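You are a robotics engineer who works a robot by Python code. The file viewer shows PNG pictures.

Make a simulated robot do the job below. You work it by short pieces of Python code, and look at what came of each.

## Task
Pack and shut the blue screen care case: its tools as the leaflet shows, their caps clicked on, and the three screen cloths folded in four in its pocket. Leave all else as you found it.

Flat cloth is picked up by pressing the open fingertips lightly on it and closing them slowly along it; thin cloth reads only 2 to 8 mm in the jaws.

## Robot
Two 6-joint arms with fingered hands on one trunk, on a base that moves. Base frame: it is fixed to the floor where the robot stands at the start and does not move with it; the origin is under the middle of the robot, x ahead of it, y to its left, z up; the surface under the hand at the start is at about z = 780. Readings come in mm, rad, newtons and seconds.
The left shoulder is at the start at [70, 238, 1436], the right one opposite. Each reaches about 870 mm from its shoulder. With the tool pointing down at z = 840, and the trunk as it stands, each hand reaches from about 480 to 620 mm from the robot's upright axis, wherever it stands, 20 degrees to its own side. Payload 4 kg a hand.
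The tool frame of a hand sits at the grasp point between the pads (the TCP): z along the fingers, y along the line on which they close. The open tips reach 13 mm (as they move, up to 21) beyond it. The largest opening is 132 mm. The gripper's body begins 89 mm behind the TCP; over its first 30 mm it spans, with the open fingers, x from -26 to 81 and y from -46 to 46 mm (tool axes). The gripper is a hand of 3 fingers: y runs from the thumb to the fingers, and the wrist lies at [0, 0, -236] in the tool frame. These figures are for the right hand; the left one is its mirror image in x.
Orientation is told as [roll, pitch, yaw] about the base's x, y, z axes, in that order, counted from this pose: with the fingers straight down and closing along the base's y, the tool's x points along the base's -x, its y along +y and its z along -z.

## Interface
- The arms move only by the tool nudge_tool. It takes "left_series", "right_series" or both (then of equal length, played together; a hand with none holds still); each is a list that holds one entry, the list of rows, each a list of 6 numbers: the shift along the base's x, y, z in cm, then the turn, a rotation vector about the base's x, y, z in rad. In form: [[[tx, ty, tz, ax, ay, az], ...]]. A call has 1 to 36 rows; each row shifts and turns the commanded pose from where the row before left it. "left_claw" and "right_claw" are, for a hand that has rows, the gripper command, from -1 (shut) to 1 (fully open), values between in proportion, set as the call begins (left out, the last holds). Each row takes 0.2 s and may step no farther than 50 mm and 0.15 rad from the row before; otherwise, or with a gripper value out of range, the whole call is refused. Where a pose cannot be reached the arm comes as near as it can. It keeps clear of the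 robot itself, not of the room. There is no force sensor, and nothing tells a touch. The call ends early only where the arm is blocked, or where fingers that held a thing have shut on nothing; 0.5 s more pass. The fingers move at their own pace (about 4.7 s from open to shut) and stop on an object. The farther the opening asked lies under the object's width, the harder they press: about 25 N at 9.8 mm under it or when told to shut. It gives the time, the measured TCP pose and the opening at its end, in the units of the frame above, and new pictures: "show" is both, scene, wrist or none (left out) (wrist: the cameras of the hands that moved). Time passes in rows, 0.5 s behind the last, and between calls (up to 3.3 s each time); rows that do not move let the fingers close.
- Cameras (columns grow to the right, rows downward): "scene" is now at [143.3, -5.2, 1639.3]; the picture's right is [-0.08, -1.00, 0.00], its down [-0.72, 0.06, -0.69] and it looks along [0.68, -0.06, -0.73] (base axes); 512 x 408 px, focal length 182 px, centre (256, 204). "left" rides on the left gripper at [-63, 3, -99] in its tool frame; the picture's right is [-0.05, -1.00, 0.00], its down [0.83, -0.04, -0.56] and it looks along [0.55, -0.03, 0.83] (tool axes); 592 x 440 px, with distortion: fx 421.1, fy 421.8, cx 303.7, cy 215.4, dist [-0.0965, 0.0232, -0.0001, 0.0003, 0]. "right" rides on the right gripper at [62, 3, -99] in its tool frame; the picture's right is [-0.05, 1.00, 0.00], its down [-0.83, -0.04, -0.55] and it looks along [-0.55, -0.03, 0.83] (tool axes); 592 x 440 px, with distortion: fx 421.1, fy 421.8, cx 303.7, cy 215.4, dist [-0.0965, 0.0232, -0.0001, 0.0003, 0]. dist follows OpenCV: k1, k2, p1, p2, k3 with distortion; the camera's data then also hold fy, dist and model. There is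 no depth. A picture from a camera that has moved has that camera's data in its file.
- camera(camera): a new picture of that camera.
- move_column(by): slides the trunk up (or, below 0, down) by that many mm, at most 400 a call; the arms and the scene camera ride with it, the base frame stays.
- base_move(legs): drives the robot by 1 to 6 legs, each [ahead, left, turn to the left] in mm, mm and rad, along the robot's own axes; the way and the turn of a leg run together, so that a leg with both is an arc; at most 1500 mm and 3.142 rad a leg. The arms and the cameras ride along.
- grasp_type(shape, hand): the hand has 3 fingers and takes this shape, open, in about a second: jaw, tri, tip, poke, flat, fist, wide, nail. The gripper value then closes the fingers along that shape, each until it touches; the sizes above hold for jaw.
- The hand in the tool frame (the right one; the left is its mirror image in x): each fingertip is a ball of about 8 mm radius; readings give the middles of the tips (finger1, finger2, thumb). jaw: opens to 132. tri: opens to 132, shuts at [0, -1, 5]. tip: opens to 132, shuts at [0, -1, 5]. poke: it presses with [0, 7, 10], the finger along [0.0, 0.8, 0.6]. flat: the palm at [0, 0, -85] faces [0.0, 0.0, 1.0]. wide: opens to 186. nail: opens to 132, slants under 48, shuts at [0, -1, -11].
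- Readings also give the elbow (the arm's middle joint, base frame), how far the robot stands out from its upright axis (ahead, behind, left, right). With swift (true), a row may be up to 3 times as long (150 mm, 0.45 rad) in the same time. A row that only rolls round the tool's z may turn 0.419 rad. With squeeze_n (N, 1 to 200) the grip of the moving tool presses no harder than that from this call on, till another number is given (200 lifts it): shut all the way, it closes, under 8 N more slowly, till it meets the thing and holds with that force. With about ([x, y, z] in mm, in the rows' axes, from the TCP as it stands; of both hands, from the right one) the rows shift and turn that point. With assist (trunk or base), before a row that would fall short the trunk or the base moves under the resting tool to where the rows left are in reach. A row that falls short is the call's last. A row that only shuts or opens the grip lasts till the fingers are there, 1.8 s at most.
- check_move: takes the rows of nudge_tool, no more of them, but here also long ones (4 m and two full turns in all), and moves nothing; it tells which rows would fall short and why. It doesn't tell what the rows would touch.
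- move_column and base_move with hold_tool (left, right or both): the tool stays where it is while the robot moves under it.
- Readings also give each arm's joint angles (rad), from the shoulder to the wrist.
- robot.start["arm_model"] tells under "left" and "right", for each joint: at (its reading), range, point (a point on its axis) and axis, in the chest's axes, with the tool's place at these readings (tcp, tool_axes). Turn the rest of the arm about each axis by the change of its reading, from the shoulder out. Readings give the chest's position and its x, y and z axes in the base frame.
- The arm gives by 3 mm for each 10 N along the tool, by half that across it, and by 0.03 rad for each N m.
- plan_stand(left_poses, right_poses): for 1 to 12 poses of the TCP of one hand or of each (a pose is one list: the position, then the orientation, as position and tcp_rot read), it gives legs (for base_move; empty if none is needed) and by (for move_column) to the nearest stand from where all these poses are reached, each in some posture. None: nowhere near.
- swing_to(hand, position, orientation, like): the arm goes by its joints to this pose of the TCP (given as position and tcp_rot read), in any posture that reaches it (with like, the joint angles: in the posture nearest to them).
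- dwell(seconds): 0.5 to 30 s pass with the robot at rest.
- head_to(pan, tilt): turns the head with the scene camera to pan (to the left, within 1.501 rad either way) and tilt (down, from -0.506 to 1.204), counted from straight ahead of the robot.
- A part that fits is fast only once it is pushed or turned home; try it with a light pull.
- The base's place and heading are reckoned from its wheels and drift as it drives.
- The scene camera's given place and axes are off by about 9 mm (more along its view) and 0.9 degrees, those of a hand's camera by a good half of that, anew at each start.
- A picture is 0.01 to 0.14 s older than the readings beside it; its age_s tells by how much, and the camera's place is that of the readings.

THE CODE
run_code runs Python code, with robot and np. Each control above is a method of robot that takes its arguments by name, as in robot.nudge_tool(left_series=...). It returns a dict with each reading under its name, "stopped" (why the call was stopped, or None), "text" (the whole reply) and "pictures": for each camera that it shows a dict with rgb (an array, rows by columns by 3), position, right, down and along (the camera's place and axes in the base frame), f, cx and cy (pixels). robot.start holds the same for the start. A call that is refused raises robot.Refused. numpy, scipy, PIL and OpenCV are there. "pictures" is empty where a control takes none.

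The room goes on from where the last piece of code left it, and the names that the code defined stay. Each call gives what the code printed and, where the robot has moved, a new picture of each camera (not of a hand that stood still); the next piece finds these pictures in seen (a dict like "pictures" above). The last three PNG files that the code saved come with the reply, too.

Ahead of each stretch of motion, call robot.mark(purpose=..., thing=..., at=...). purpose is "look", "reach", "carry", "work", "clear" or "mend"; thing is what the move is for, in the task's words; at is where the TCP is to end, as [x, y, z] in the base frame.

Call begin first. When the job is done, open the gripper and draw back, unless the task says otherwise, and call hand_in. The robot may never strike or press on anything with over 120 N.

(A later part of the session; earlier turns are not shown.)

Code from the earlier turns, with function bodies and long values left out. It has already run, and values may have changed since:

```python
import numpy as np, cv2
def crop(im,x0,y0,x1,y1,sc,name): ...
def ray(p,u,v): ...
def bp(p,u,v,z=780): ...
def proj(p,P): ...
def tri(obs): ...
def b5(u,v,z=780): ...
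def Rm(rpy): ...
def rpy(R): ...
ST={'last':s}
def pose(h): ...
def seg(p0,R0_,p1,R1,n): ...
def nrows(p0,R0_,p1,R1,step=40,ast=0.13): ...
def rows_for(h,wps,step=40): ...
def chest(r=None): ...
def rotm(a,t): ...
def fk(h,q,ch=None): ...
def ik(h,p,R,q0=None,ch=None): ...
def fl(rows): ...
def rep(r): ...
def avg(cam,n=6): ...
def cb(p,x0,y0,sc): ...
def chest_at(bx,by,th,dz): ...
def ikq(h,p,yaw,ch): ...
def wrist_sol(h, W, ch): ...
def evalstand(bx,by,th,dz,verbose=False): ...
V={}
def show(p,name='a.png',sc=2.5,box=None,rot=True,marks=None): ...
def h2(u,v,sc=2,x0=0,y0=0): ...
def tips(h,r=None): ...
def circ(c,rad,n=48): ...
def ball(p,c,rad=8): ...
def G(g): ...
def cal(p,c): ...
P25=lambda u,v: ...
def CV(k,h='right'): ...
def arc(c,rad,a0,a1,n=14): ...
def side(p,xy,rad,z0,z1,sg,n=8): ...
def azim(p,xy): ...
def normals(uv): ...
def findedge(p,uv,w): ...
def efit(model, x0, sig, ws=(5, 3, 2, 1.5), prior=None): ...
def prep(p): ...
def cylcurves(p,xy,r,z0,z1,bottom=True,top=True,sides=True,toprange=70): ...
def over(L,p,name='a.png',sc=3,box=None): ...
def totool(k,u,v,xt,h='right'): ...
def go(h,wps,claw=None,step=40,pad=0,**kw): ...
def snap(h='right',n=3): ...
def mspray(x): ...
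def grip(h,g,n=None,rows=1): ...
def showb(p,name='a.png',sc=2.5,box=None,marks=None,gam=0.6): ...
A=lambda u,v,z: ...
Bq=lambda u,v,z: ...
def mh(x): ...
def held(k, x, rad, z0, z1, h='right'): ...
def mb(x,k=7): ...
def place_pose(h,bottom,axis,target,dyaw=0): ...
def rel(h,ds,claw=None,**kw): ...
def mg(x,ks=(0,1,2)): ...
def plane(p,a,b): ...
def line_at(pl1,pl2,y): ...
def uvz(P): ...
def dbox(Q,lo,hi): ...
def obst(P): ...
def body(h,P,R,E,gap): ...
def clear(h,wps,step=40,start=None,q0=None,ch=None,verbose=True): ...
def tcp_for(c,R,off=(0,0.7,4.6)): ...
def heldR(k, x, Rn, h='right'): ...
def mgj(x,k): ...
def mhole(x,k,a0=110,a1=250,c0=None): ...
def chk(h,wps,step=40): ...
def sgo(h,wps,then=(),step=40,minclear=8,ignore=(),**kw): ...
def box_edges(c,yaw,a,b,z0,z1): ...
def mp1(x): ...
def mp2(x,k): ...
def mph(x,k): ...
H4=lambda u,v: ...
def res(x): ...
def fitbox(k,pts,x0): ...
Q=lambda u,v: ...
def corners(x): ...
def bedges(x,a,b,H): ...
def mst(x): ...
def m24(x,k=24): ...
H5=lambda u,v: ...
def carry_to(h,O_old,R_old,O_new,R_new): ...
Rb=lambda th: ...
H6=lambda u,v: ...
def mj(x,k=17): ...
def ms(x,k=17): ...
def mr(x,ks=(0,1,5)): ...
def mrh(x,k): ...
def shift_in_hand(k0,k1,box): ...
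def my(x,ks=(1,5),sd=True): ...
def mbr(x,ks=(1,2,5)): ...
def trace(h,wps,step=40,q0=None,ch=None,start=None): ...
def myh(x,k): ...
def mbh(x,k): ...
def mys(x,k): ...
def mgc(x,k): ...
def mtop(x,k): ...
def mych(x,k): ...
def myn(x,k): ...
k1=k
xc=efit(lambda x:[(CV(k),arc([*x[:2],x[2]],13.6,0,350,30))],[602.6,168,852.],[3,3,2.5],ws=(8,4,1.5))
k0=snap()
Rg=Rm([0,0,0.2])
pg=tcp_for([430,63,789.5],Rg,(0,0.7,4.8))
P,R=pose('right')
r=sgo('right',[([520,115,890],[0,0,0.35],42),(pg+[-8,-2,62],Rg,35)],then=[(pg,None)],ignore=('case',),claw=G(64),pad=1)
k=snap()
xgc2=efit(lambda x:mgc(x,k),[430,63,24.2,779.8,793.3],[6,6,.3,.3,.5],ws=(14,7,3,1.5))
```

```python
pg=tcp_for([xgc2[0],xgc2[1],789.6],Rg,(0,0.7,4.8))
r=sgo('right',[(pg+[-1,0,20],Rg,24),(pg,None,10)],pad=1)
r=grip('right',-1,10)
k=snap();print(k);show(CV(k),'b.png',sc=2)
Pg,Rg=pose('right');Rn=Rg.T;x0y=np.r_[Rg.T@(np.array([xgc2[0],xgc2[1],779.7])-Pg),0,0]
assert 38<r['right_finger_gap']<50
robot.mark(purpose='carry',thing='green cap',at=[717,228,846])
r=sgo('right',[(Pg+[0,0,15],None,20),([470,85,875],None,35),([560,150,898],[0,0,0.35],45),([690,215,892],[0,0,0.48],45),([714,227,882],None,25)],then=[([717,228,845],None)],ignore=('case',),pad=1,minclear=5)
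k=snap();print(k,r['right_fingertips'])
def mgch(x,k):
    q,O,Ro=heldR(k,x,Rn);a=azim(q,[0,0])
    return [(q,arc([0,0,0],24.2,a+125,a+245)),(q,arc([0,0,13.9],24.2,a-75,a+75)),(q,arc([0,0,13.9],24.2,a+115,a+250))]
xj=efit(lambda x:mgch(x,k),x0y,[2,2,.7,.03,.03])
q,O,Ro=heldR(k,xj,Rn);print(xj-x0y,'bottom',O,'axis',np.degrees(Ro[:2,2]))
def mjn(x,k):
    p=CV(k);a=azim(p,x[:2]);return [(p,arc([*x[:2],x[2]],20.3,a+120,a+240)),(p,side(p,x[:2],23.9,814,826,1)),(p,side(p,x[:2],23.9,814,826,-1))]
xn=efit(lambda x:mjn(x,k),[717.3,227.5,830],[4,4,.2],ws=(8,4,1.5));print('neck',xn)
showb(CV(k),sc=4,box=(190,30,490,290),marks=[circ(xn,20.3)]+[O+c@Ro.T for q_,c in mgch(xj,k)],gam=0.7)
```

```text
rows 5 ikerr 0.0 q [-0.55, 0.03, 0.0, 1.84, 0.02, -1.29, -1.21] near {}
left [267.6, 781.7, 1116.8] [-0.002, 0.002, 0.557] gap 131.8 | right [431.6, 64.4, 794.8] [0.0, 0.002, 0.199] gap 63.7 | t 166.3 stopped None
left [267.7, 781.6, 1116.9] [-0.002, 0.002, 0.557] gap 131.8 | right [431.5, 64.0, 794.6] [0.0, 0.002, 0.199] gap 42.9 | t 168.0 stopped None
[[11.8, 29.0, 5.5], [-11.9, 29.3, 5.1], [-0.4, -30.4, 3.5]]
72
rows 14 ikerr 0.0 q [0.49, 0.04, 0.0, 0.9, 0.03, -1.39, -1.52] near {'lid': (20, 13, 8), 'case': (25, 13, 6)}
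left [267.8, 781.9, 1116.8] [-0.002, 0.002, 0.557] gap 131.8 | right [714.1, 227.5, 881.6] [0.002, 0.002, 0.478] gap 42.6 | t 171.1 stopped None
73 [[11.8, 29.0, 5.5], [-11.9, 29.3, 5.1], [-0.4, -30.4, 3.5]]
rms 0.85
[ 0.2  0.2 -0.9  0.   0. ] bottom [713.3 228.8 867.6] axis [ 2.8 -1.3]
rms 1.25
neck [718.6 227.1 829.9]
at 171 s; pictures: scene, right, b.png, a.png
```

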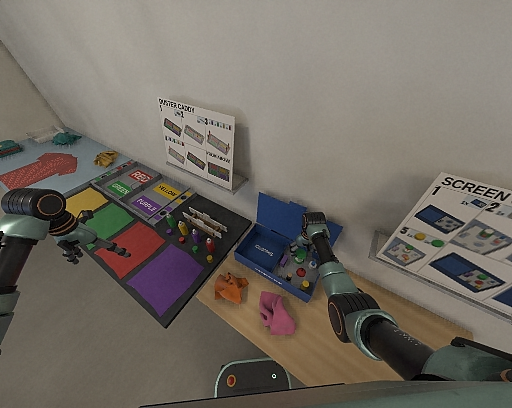

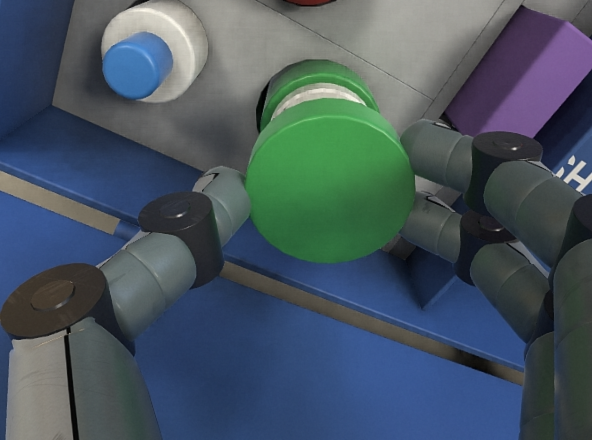

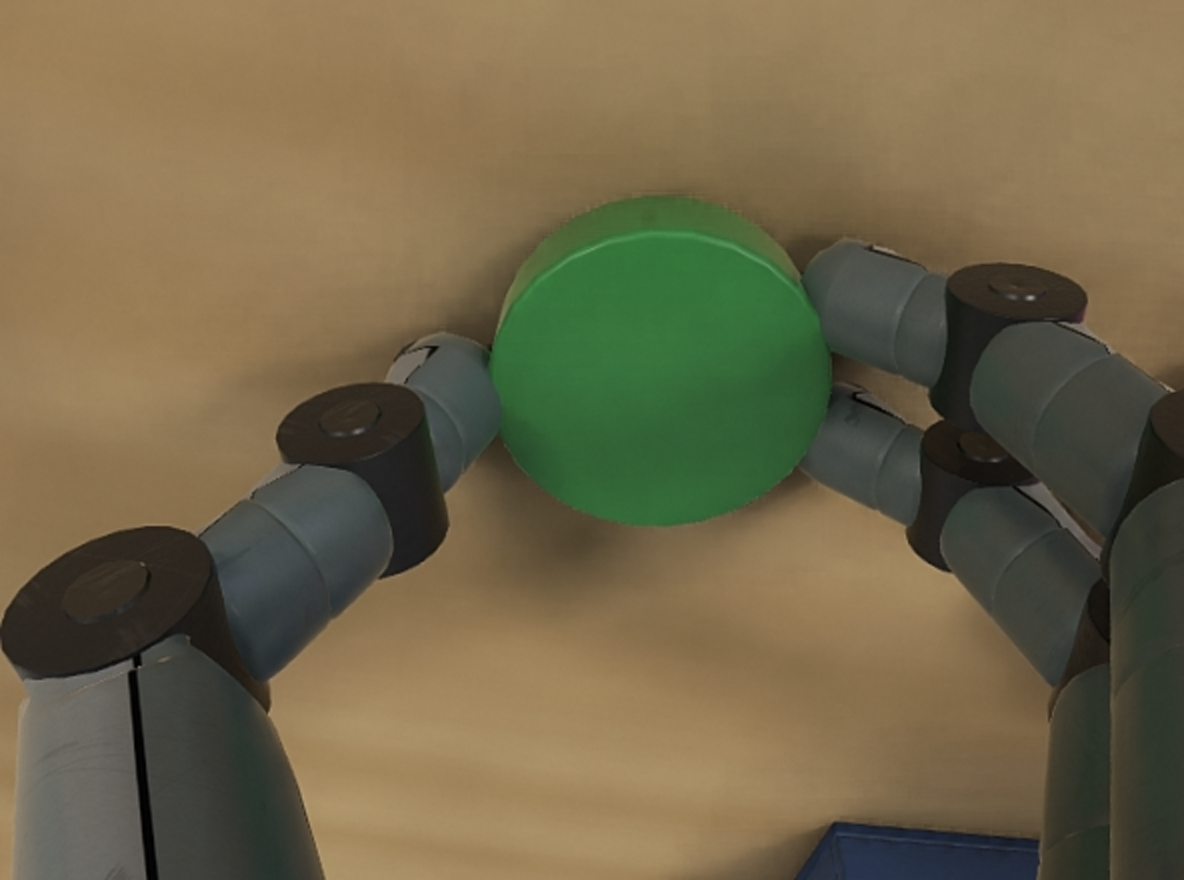

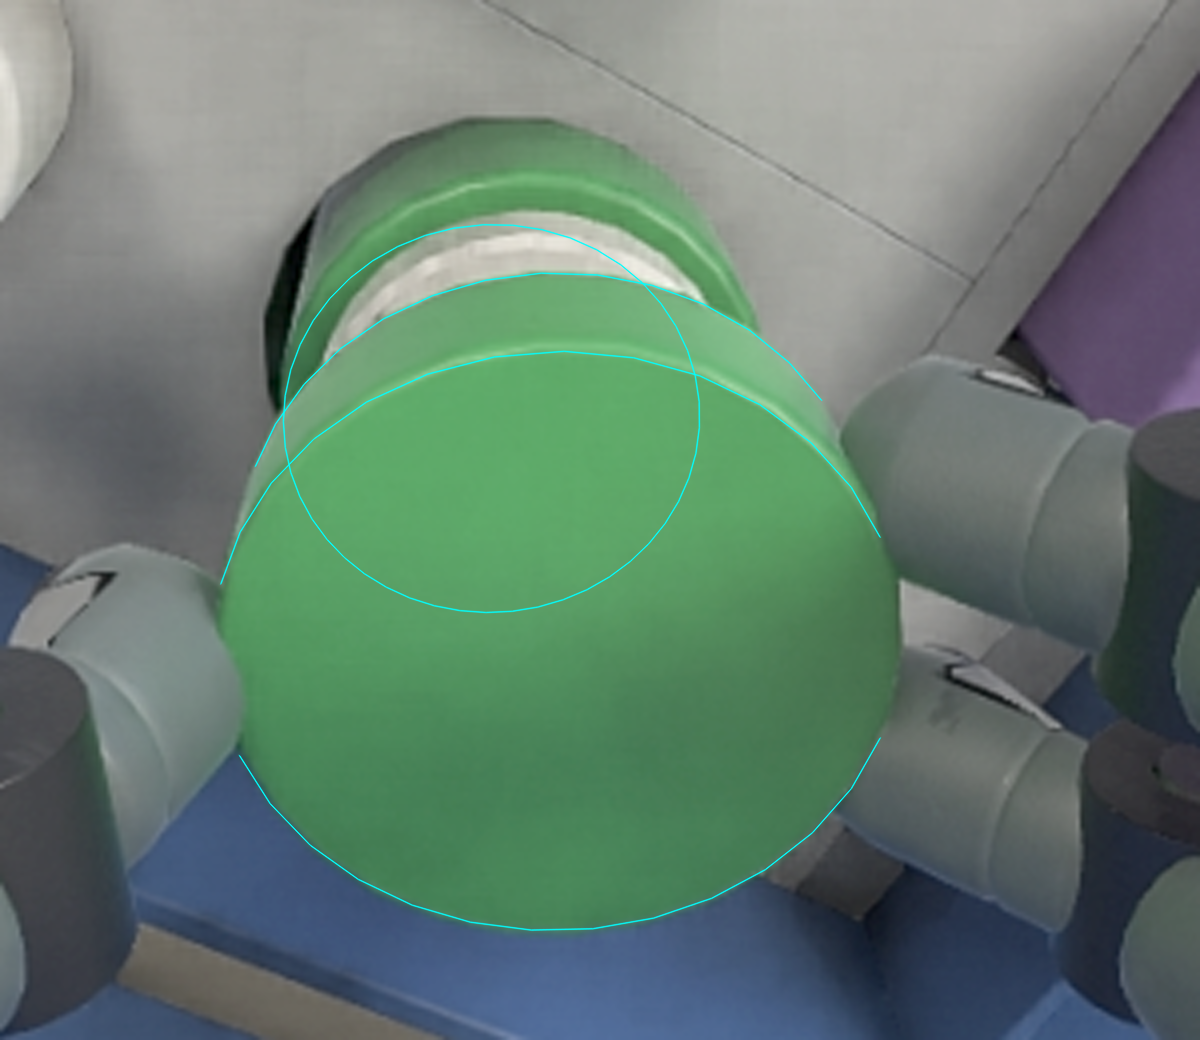

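```python
xn=efit(lambda x:mjn(x,k),[715.7,230,830],[4,4,.2],ws=(3,2,1.5));print('neck',xn)
print('from 68',efit(lambda x:mj(x,68)+mj(x,70),[716,230,830],[4,4,.5],ws=(6,3,1.5)))
xj=efit(lambda x:mgch(x,k),x0y,[2,2,.2,.002,.002],ws=(3,2,1.5));q,O,Ro=heldR(k,xj,Rn);print(xj-x0y,O)
showb(CV(k),sc=4,box=(190,30,490,290),marks=[circ(xn,20.3)]+[O+c@Ro.T for q_,c in mgch(xj,k)],gam=0.7)
pt,Rt=place_pose('right',O,Ro[:,2],[xn[0],xn[1],841]);print(pt)
r=sgo('right',[(pt+[0,0,8],Rt,16),(pt,None,8)],ignore=('case',),pad=1)
k=snap();print(k,r['right_fingertips'])
q,O,Ro=heldR(k,xj,Rn);print('bottom',O)
def mjs(x,k):
    p=CV(k);a=azim(p,x[:2]);return [(p,arc([*x[:2],x[2]-0.5],23.5,a+125,a+235)),(p,side(p,x[:2],23.9,814,826,1)),(p,side(p,x[:2],23.9,814,826,-1))]
xn2=efit(lambda x:mjs(x,k),xn,[4,4,.2],ws=(3,2,1.5));print('shoulder',xn2)
showb(CV(k),'b.png',sc=4,box=(190,30,490,290),marks=[c for _,c in mjs(xn2,k)]+[O+c@Ro.T for q_,c in mgch(xj,k)],gam=0.7)
```

```text
rms 0.42
neck [716.2 229.5 830. ]
rms 0.37
from 68 [715.9 230.2 829.7]
rms 0.81
[-0.1  0.  -0.3  0.  -0. ] [713.7 228.8 867. ]
[716.6 228.2 855.6]
rows 3 ikerr 0.0 q [0.47, 0.04, 0.0, 0.97, 0.03, -1.44, -1.51] near {'lid': (22, 2, 8)}
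left [267.9, 781.7, 1116.9] [-0.004, 0.002, 0.557] gap 131.8 | right [717.1, 227.9, 855.0] [0.002, 0.0, 0.478] gap 42.6 | t 172.1 stopped None
74 [[11.8, 29.0, 5.5], [-11.9, 29.3, 5.1], [-0.4, -30.4, 3.5]]
bottom [716.7 229.2 840.4]
rms 1.04
shoulder [716.9 229.8 830.1]
at 172 s; pictures: scene, right, a.png, b.png
```

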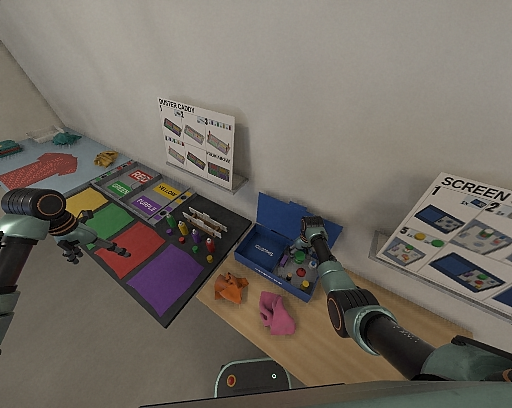

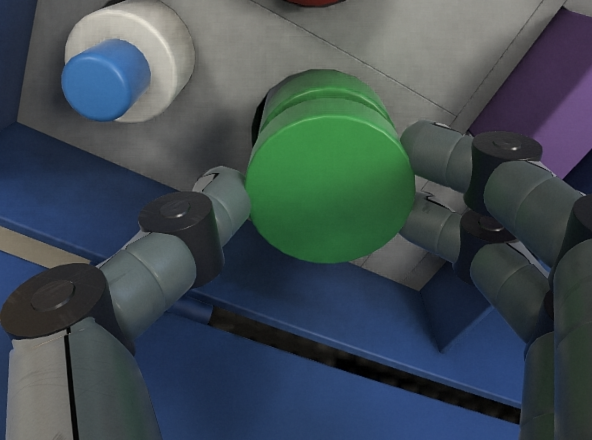

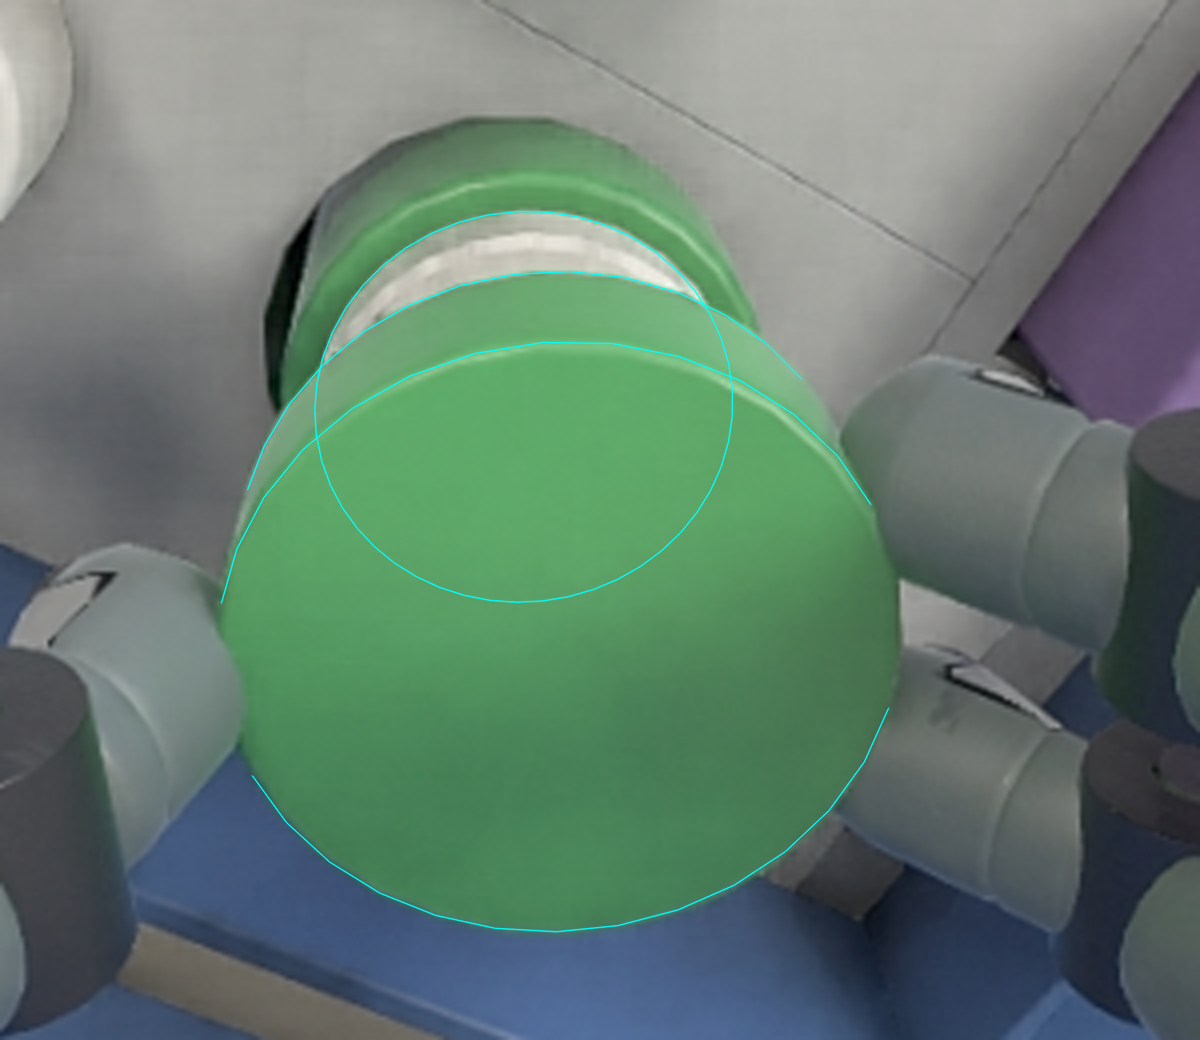

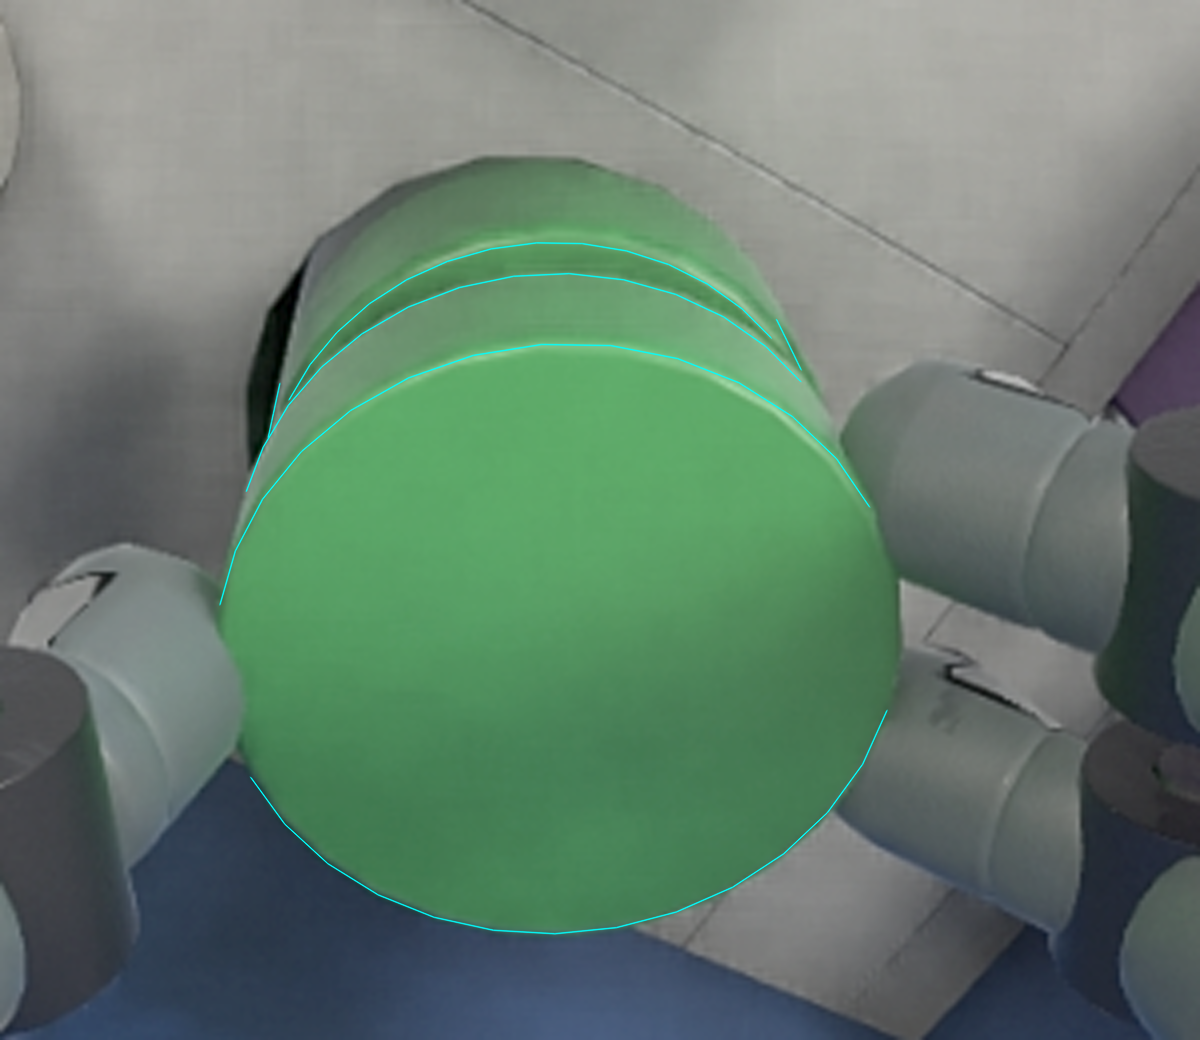

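```python
r=rel('right',[[-0.3,0.4,-2],[0,0,-3],[0,0,-3]])
r=grip('right',G(58))
k=snap(n=1);k=snap()
def mct(x,k): return [(CV(k),arc([*x[:2],x[2]],24.2,0,350,30))]
xc=efit(lambda x:mct(x,k),[716.3,229.6,844.5],[3,3,2.5],ws=(5,3,1.5));print('cap top',xc)
showb(CV(k),'a.png',sc=3.5,box=(190,30,490,290),marks=[circ(xc,24.2)],gam=0.7)
assert abs(xc[2]-844.5)<2.5
robot.mark(purpose='work',thing='green cap',at=[716,229,857])
r=rel('right',[[0,0,10],[0,0,9]])
r=grip('right',G(13),200)
P,R=pose('right');pc=xc-R@[0,0,13];d=pc-P;print(d)
r=rel('right',[[d[0],d[1],d[2]+3],[0,0,-3],[0,0,-4],[0,0,-4],[0,0,-4],[0,0,-4.5],[0,0,0]])
print('cmd',pc[2]-16.5,r['right_fingertips']);k=snap()
showb(CV(k),'b.png',sc=3.5,box=(190,30,490,290),gam=0.7)
r=rel('right',[[0,0,9],[0,0,9],[0,0,6]])
r=grip('right',G(58));k=snap();print(k)
xc=efit(lambda x:mct(x,k),xc,[3,3,2.5],ws=(5,3,1.5));print('cap top',xc)
showb(CV(k),'c.png',sc=3.5,box=(190,30,490,290),marks=[circ(xc,24.2)],gam=0.7)
```

```text
left [267.9, 781.7, 1116.8] [-0.002, 0.002, 0.557] gap 131.8 | right [716.2, 228.1, 847.3] [0.002, 0.0, 0.478] gap 42.6 | t 173.2 stopped None
left [267.8, 781.8, 1116.8] [-0.002, 0.002, 0.557] gap 131.8 | right [716.3, 227.9, 847.3] [0.002, 0.0, 0.476] gap 57.3 | t 174.3 stopped None
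[[12.3, 36.7, 5.2], [-11.6, 35.6, 5.2], [0.2, -38.1, 3.9]]
rms 0.57
cap top [716.3 229.4 844.9]
left [267.7, 781.7, 1116.9] [-0.002, 0.002, 0.557] gap 131.8 | right [716.5, 228.5, 866.8] [0.002, -0.002, 0.477] gap 57.6 | t 175.1 stopped None
left [267.8, 781.8, 1116.8] [-0.002, 0.002, 0.557] gap 131.8 | right [716.4, 228.5, 866.5] [0.002, 0.0, 0.477] gap 10.9 | t 176.8 stopped None
[[12.2, 11.3, 3.9], [-12.1, 11.3, 4.2], [0.7, -10.6, 2.4]]
[-0.1  0.9 -8.6]
left [265.1, 781.0, 1117.1] [-0.004, -0.002, 0.557] gap 131.8 | right [719.0, 230.9, 855.3] [-0.003, -0.007, 0.477] gap 15.4 | t 178.7 stopped None
cmd 841.3880780623596 [[12.1, 8.8, 2.7], [-12.5, 8.5, 2.3], [-0.2, -8.8, 0.0]]
left [267.2, 781.7, 1117.3] [-0.002, 0.0, 0.557] gap 131.8 | right [715.9, 228.9, 865.7] [0.002, 0.0, 0.476] gap 12.2 | t 179.8 stopped None
left [267.9, 781.8, 1116.9] [-0.002, 0.002, 0.557] gap 131.8 | right [716.6, 228.9, 865.3] [0.002, 0.0, 0.476] gap 57.6 | t 180.7 stopped None
[[11.5, 37.5, 5.2], [-11.5, 37.6, 4.0], [-0.3, -37.3, 4.1]]
78
rms 0.63
cap top [716.2 229.9 843.8]
at 181 s; pictures: scene, right, a.png, b.png, c.png
```

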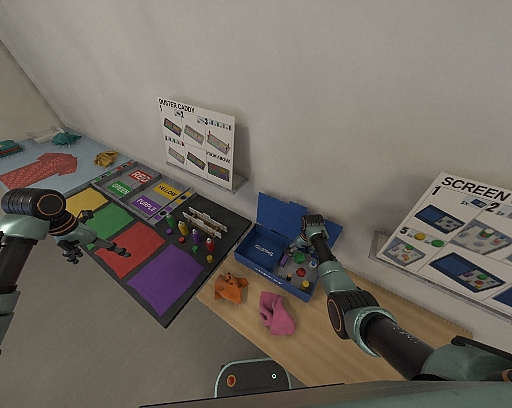

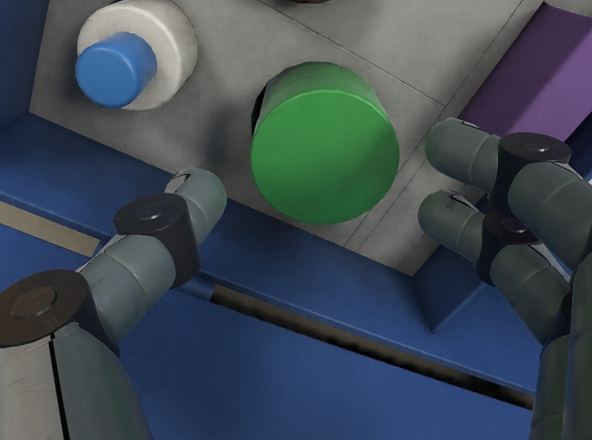

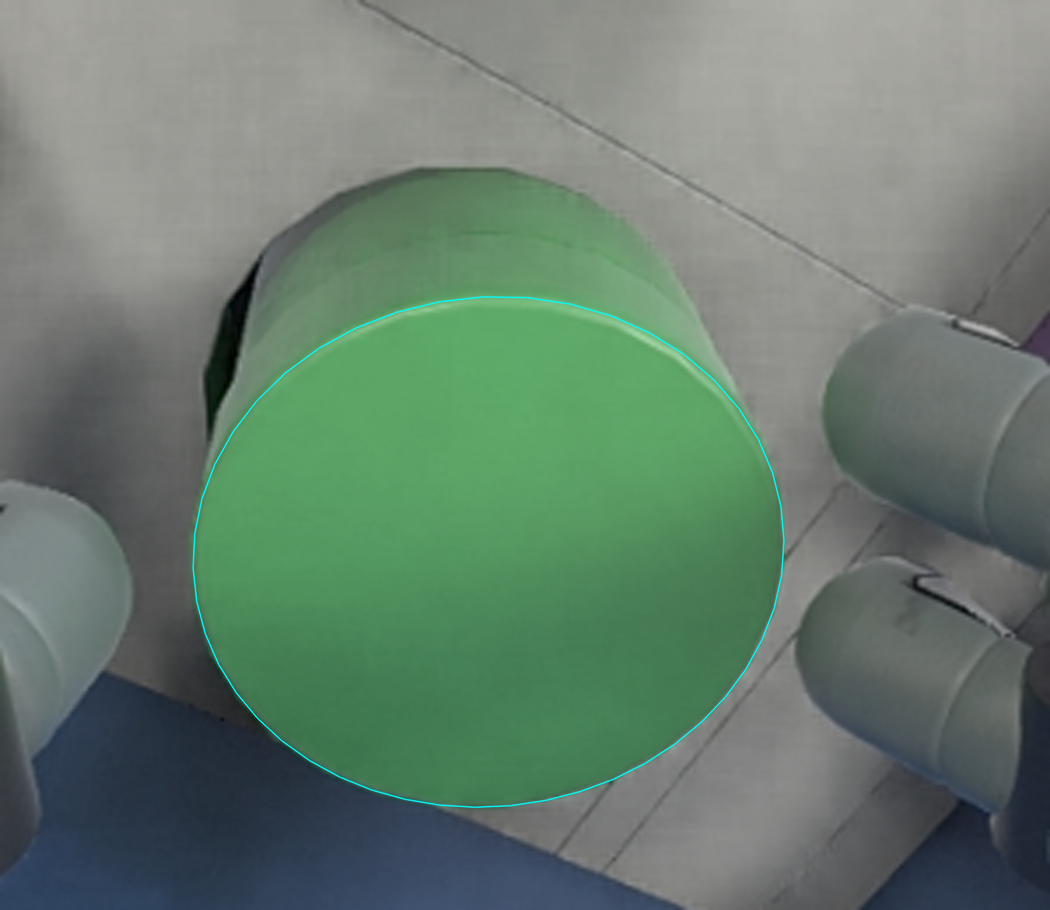

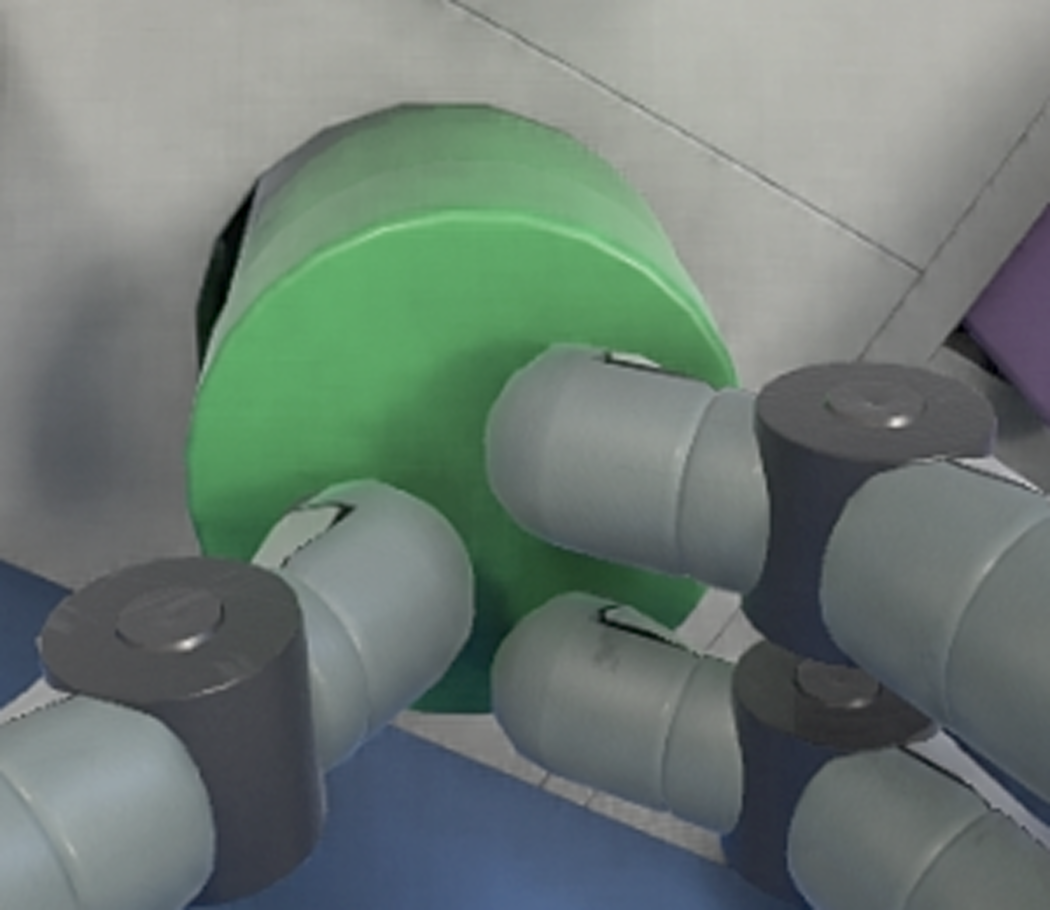

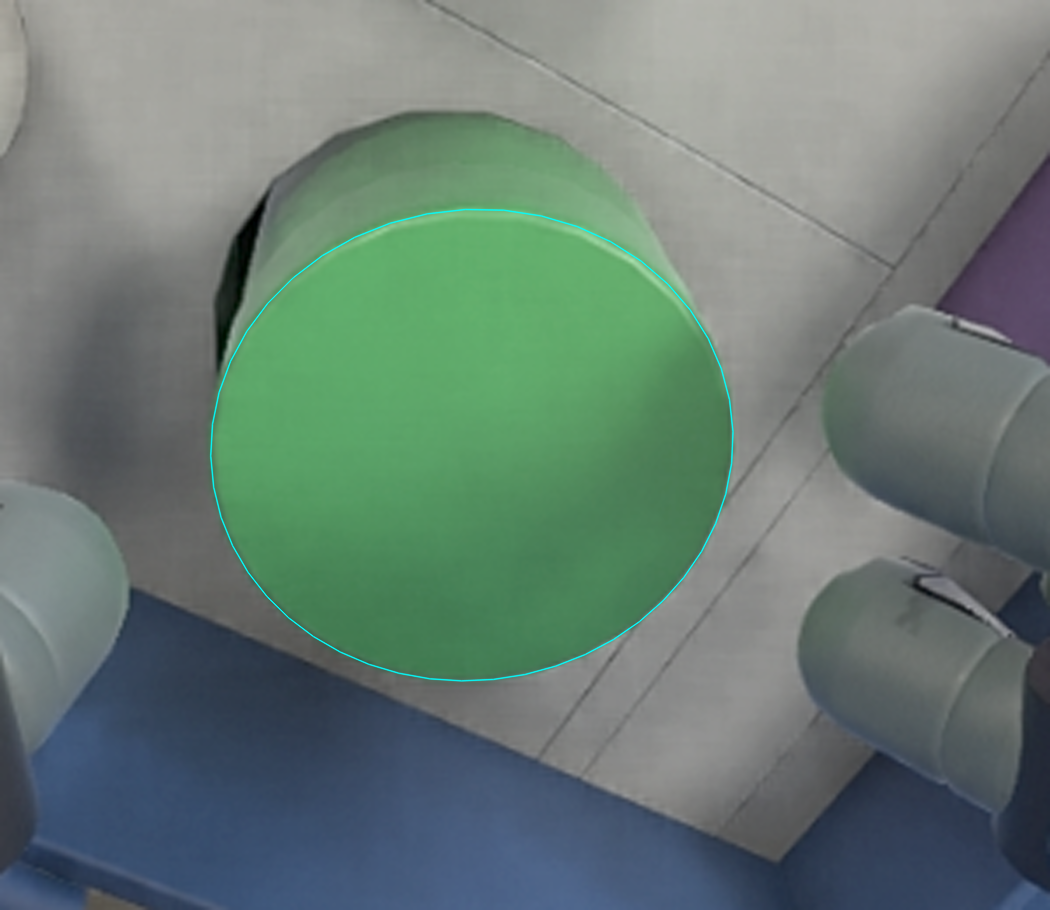

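```python
P,Rg=pose('right');pg=tcp_for([xc[0],xc[1],840.3],Rg,(0,0.7,4.8))
r=sgo('right',[(pg+[0,0,8],Rg,13),(pg,None,8)],ignore=('case',))
r=grip('right',-1,8);k0=snap()
r=rel('right',[[0,0,3],[0,0,3]]);k=snap()
showb(CV(k0),'a.png',sc=3,box=(190,30,490,290),gam=0.7);showb(CV(k),'b.png',sc=3,box=(190,30,490,290),gam=0.7)
```

```text
rows 2 ikerr 0.0 q [0.48, 0.03, 0.0, 0.92, 0.03, -1.4, -1.51] near {'lid': (21, 1, 8), 'case': (25, 1, 8)}
left [268.0, 781.8, 1116.8] [-0.004, 0.002, 0.557] gap 131.8 | right [716.4, 229.4, 844.5] [0.002, 0.0, 0.478] gap 57.6 | t 181.5 stopped None
left [268.1, 781.6, 1116.8] [-0.002, 0.002, 0.557] gap 131.8 | right [716.4, 229.0, 844.3] [0.002, 0.0, 0.476] gap 42.9 | t 182.9 stopped None
[[11.1, 29.0, 5.3], [-12.4, 29.2, 4.6], [-0.7, -29.2, 4.7]]
left [268.0, 781.5, 1116.9] [-0.002, 0.002, 0.557] gap 131.8 | right [716.3, 229.3, 850.4] [0.0, 0.0, 0.476] gap 42.2 | t 183.6 stopped None
at 184 s; pictures: scene, right, a.png, b.png
```

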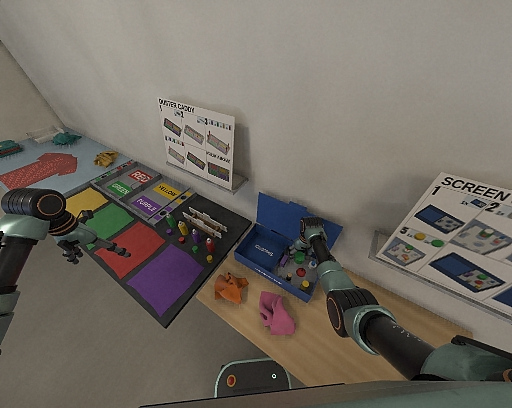

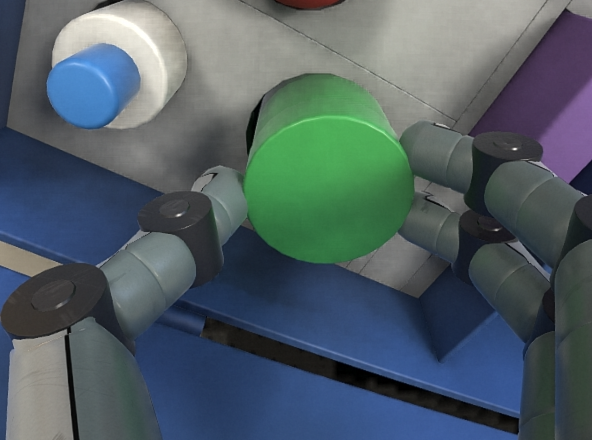

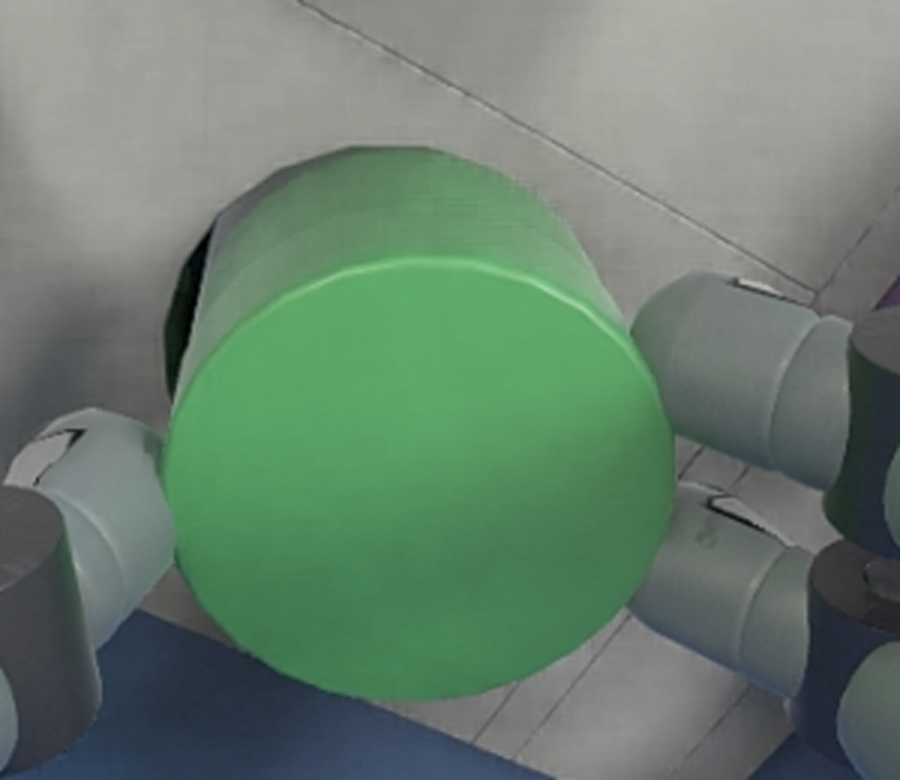

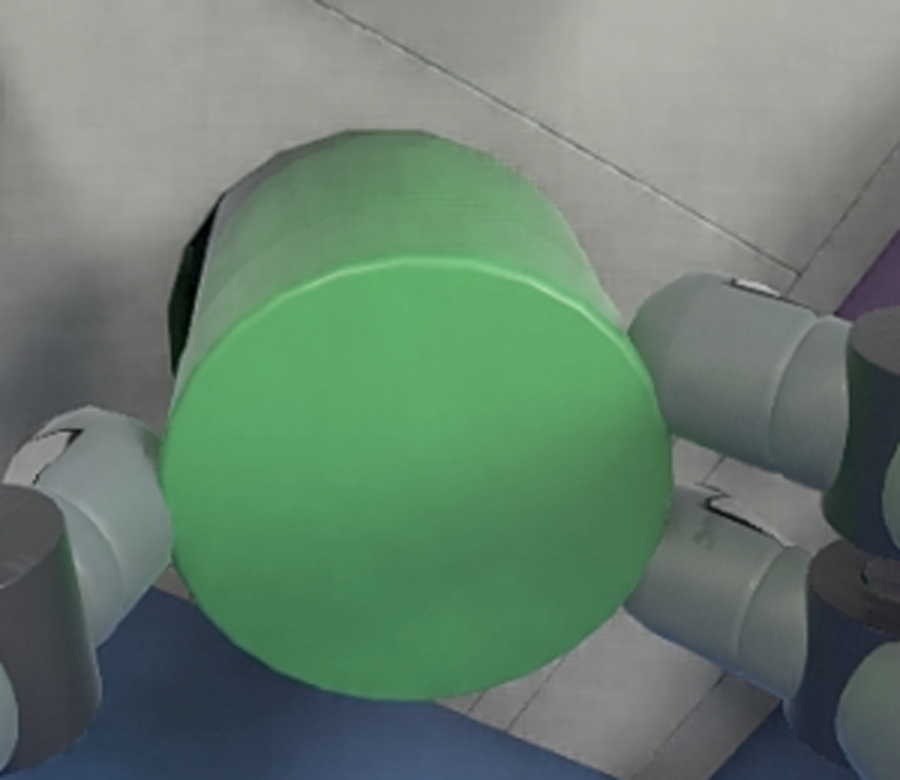

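```python
r=rel('right',[[0,0,-3],[0,0,-2.5]])
robot.mark(purpose='clear',thing='green cap',at=[705,222,895])
r=grip('right',G(57))
P,R=pose('right')
r=sgo('right',[(P+[0,0,28],None,15),(P+[-25,-8,60],None,35)],ignore=('case',))
k=snap();print(k)
print(uvz([[363.2,572.2,0],[320,97,0]]),uvz([bp(CV(49),*P25(727,1087),779.5),bp(CV(49),*P25(330,10),779.5),bp(CV(18),510,0,779.5),bp(CV(18),372,365,779.5)]))
show(CV(1),'a.png',sc=4,box=(0,30,310,300));show(CV(5),'b.png',sc=4,box=(0,0,310,250))
```

```text
left [268.0, 781.6, 1116.9] [-0.002, 0.002, 0.557] gap 131.8 | right [716.2, 229.3, 845.4] [0.0, 0.0, 0.478] gap 42.2 | t 184.5 stopped None
left [267.8, 781.8, 1116.7] [-0.002, 0.002, 0.557] gap 131.8 | right [716.1, 229.7, 845.6] [0.002, 0.0, 0.478] gap 56.3 | t 185.6 stopped None
[[12.0, 35.8, 5.0], [-12.1, 36.1, 5.3], [-0.1, -37.9, 3.8]]
rows 4 ikerr 0.0 q [0.35, 0.03, 0.0, 1.31, 0.03, -1.66, -1.5] near {'lid': (23, 0, 8)}
left [268.1, 782.0, 1116.6] [-0.002, 0.002, 0.557] gap 131.8 | right [691.5, 221.4, 905.3] [0.002, 0.0, 0.476] gap 56.3 | t 187.0 stopped None
81
[[315.7 599.7   0. ]
 [311.1 122.6   0. ]] [[ 786.3 -417.3  779.5]
 [ 447.7 -415.4  779.5]
 [ 303.3  -77.5  779.5]
 [ 301.2  594.3  779.5]]
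at 187 s; pictures: scene, right, a.png, b.png
```

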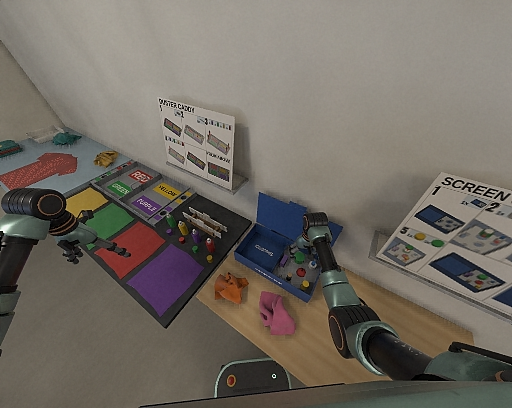

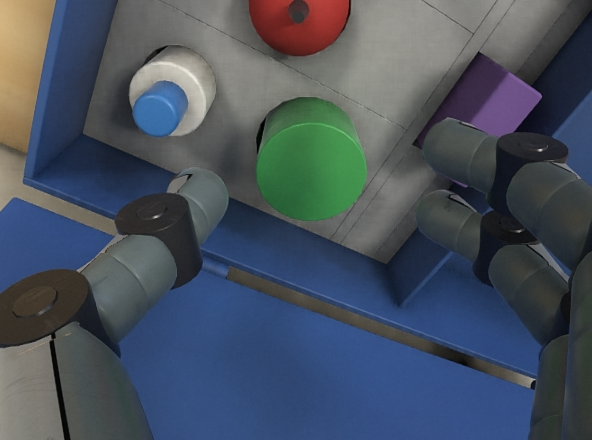

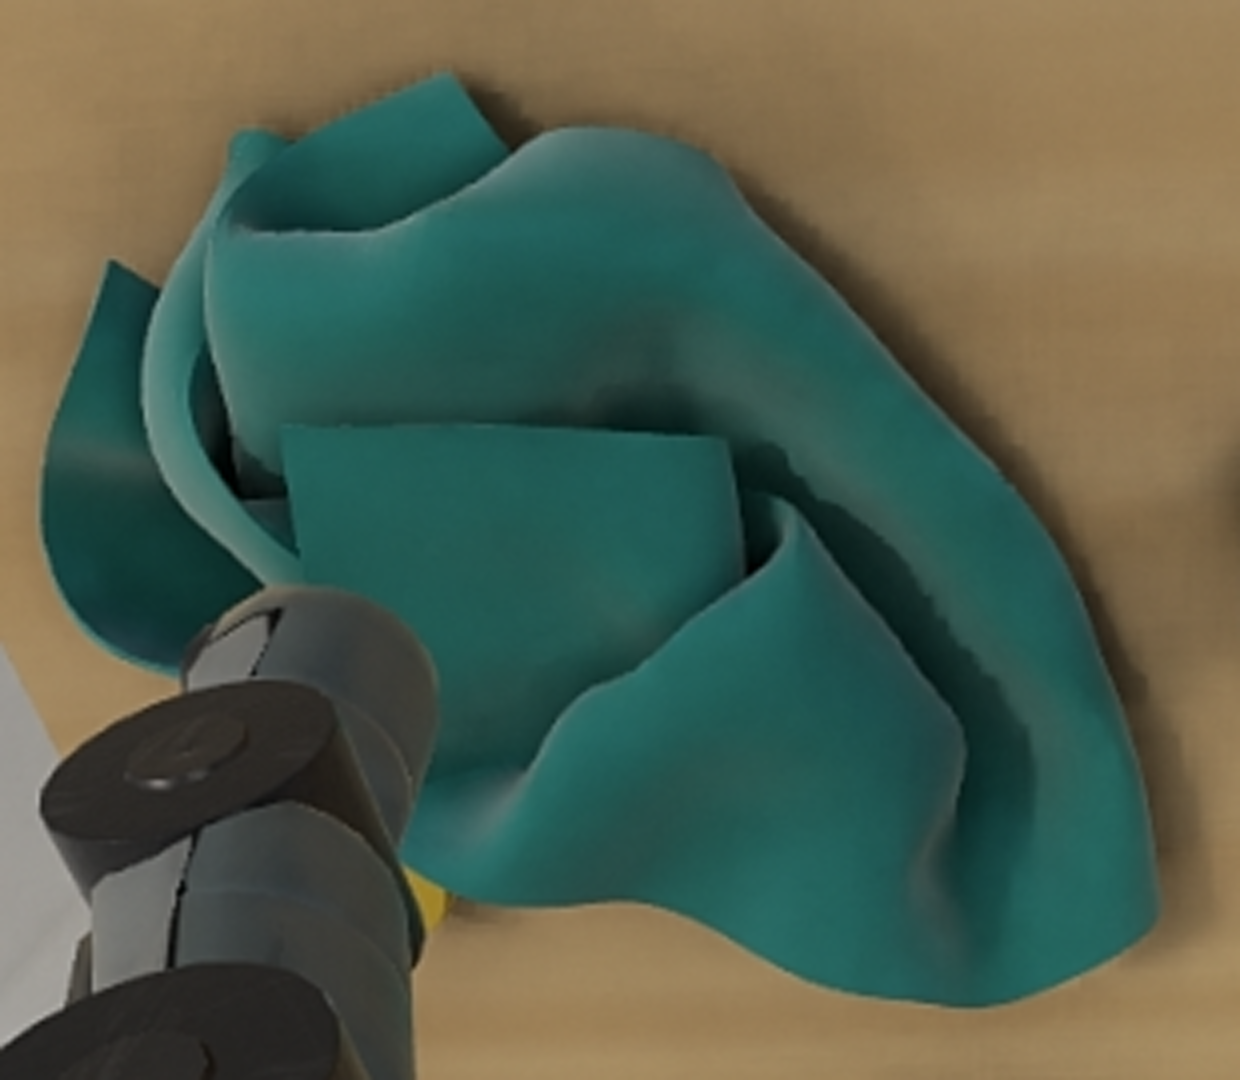

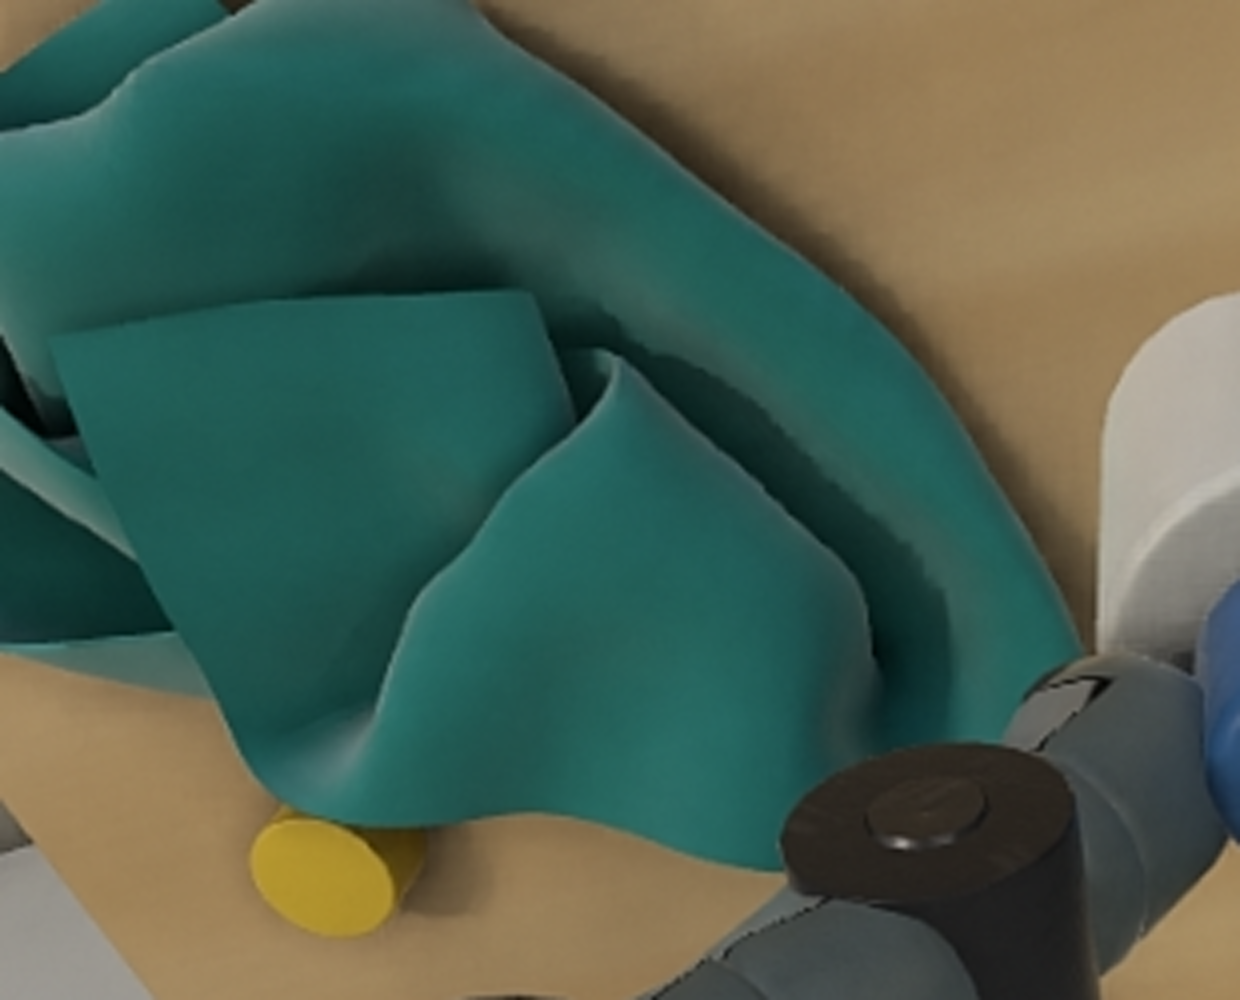

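```python
S=avg('scene',6)
show(S,'a.png',2.5)
show(CV(1),'b.png',2)
show(CV(5),'c.png',2)
print(ST['last']['text'])
```

```text
clock: 187.0
left_position: [268.1, 782.0, 1116.6]
left_tcp_rot: [-0.002, 0.002, 0.557]
left_finger_gap: 131.8
left_shape: jaw
left_fingertips: [[-11.8, 74.6, 5.1], [11.8, 73.7, 5.3], [-0.2, -75.2, 4.0]]
left_joint angles: [0.307, 0.827, 0.0, 1.77, 0.888, -2.007, 1.733]
left_elbow: [3.0, 645.0, 1238.0]
right_position: [691.5, 221.4, 905.3]
right_tcp_rot: [0.002, 0.0, 0.476]
right_finger_gap: 56.3
right_shape: jaw
right_fingertips: [[12.0, 35.8, 5.0], [-12.1, 36.1, 5.3], [-0.1, -37.9, 3.8]]
right_joint angles: [0.337, 0.031, 0.0, 1.326, 0.031, -1.662, -1.499]
right_elbow: [419.0, 54.0, 1144.0]
right joints allow a turn about the tool's z of: [4.363, -1.396]
trunk travel left (down, up): [-882.0, 58.0]
robot x, y, heading: [114.9, 156.4, 0.554]
stands out: [560.0, 270.0, 550.0, 320.0]
chest position: [117.3, 159.6, 1435.7]
chest axes: [[0.8489, 0.5285, -0.0027], [-0.5285, 0.8489, -0.0008], [0.0019, 0.0021, 1.0]]
head pan, tilt: [-0.086, 0.812]
at 187 s; pictures: a.png, b.png, c.png
```

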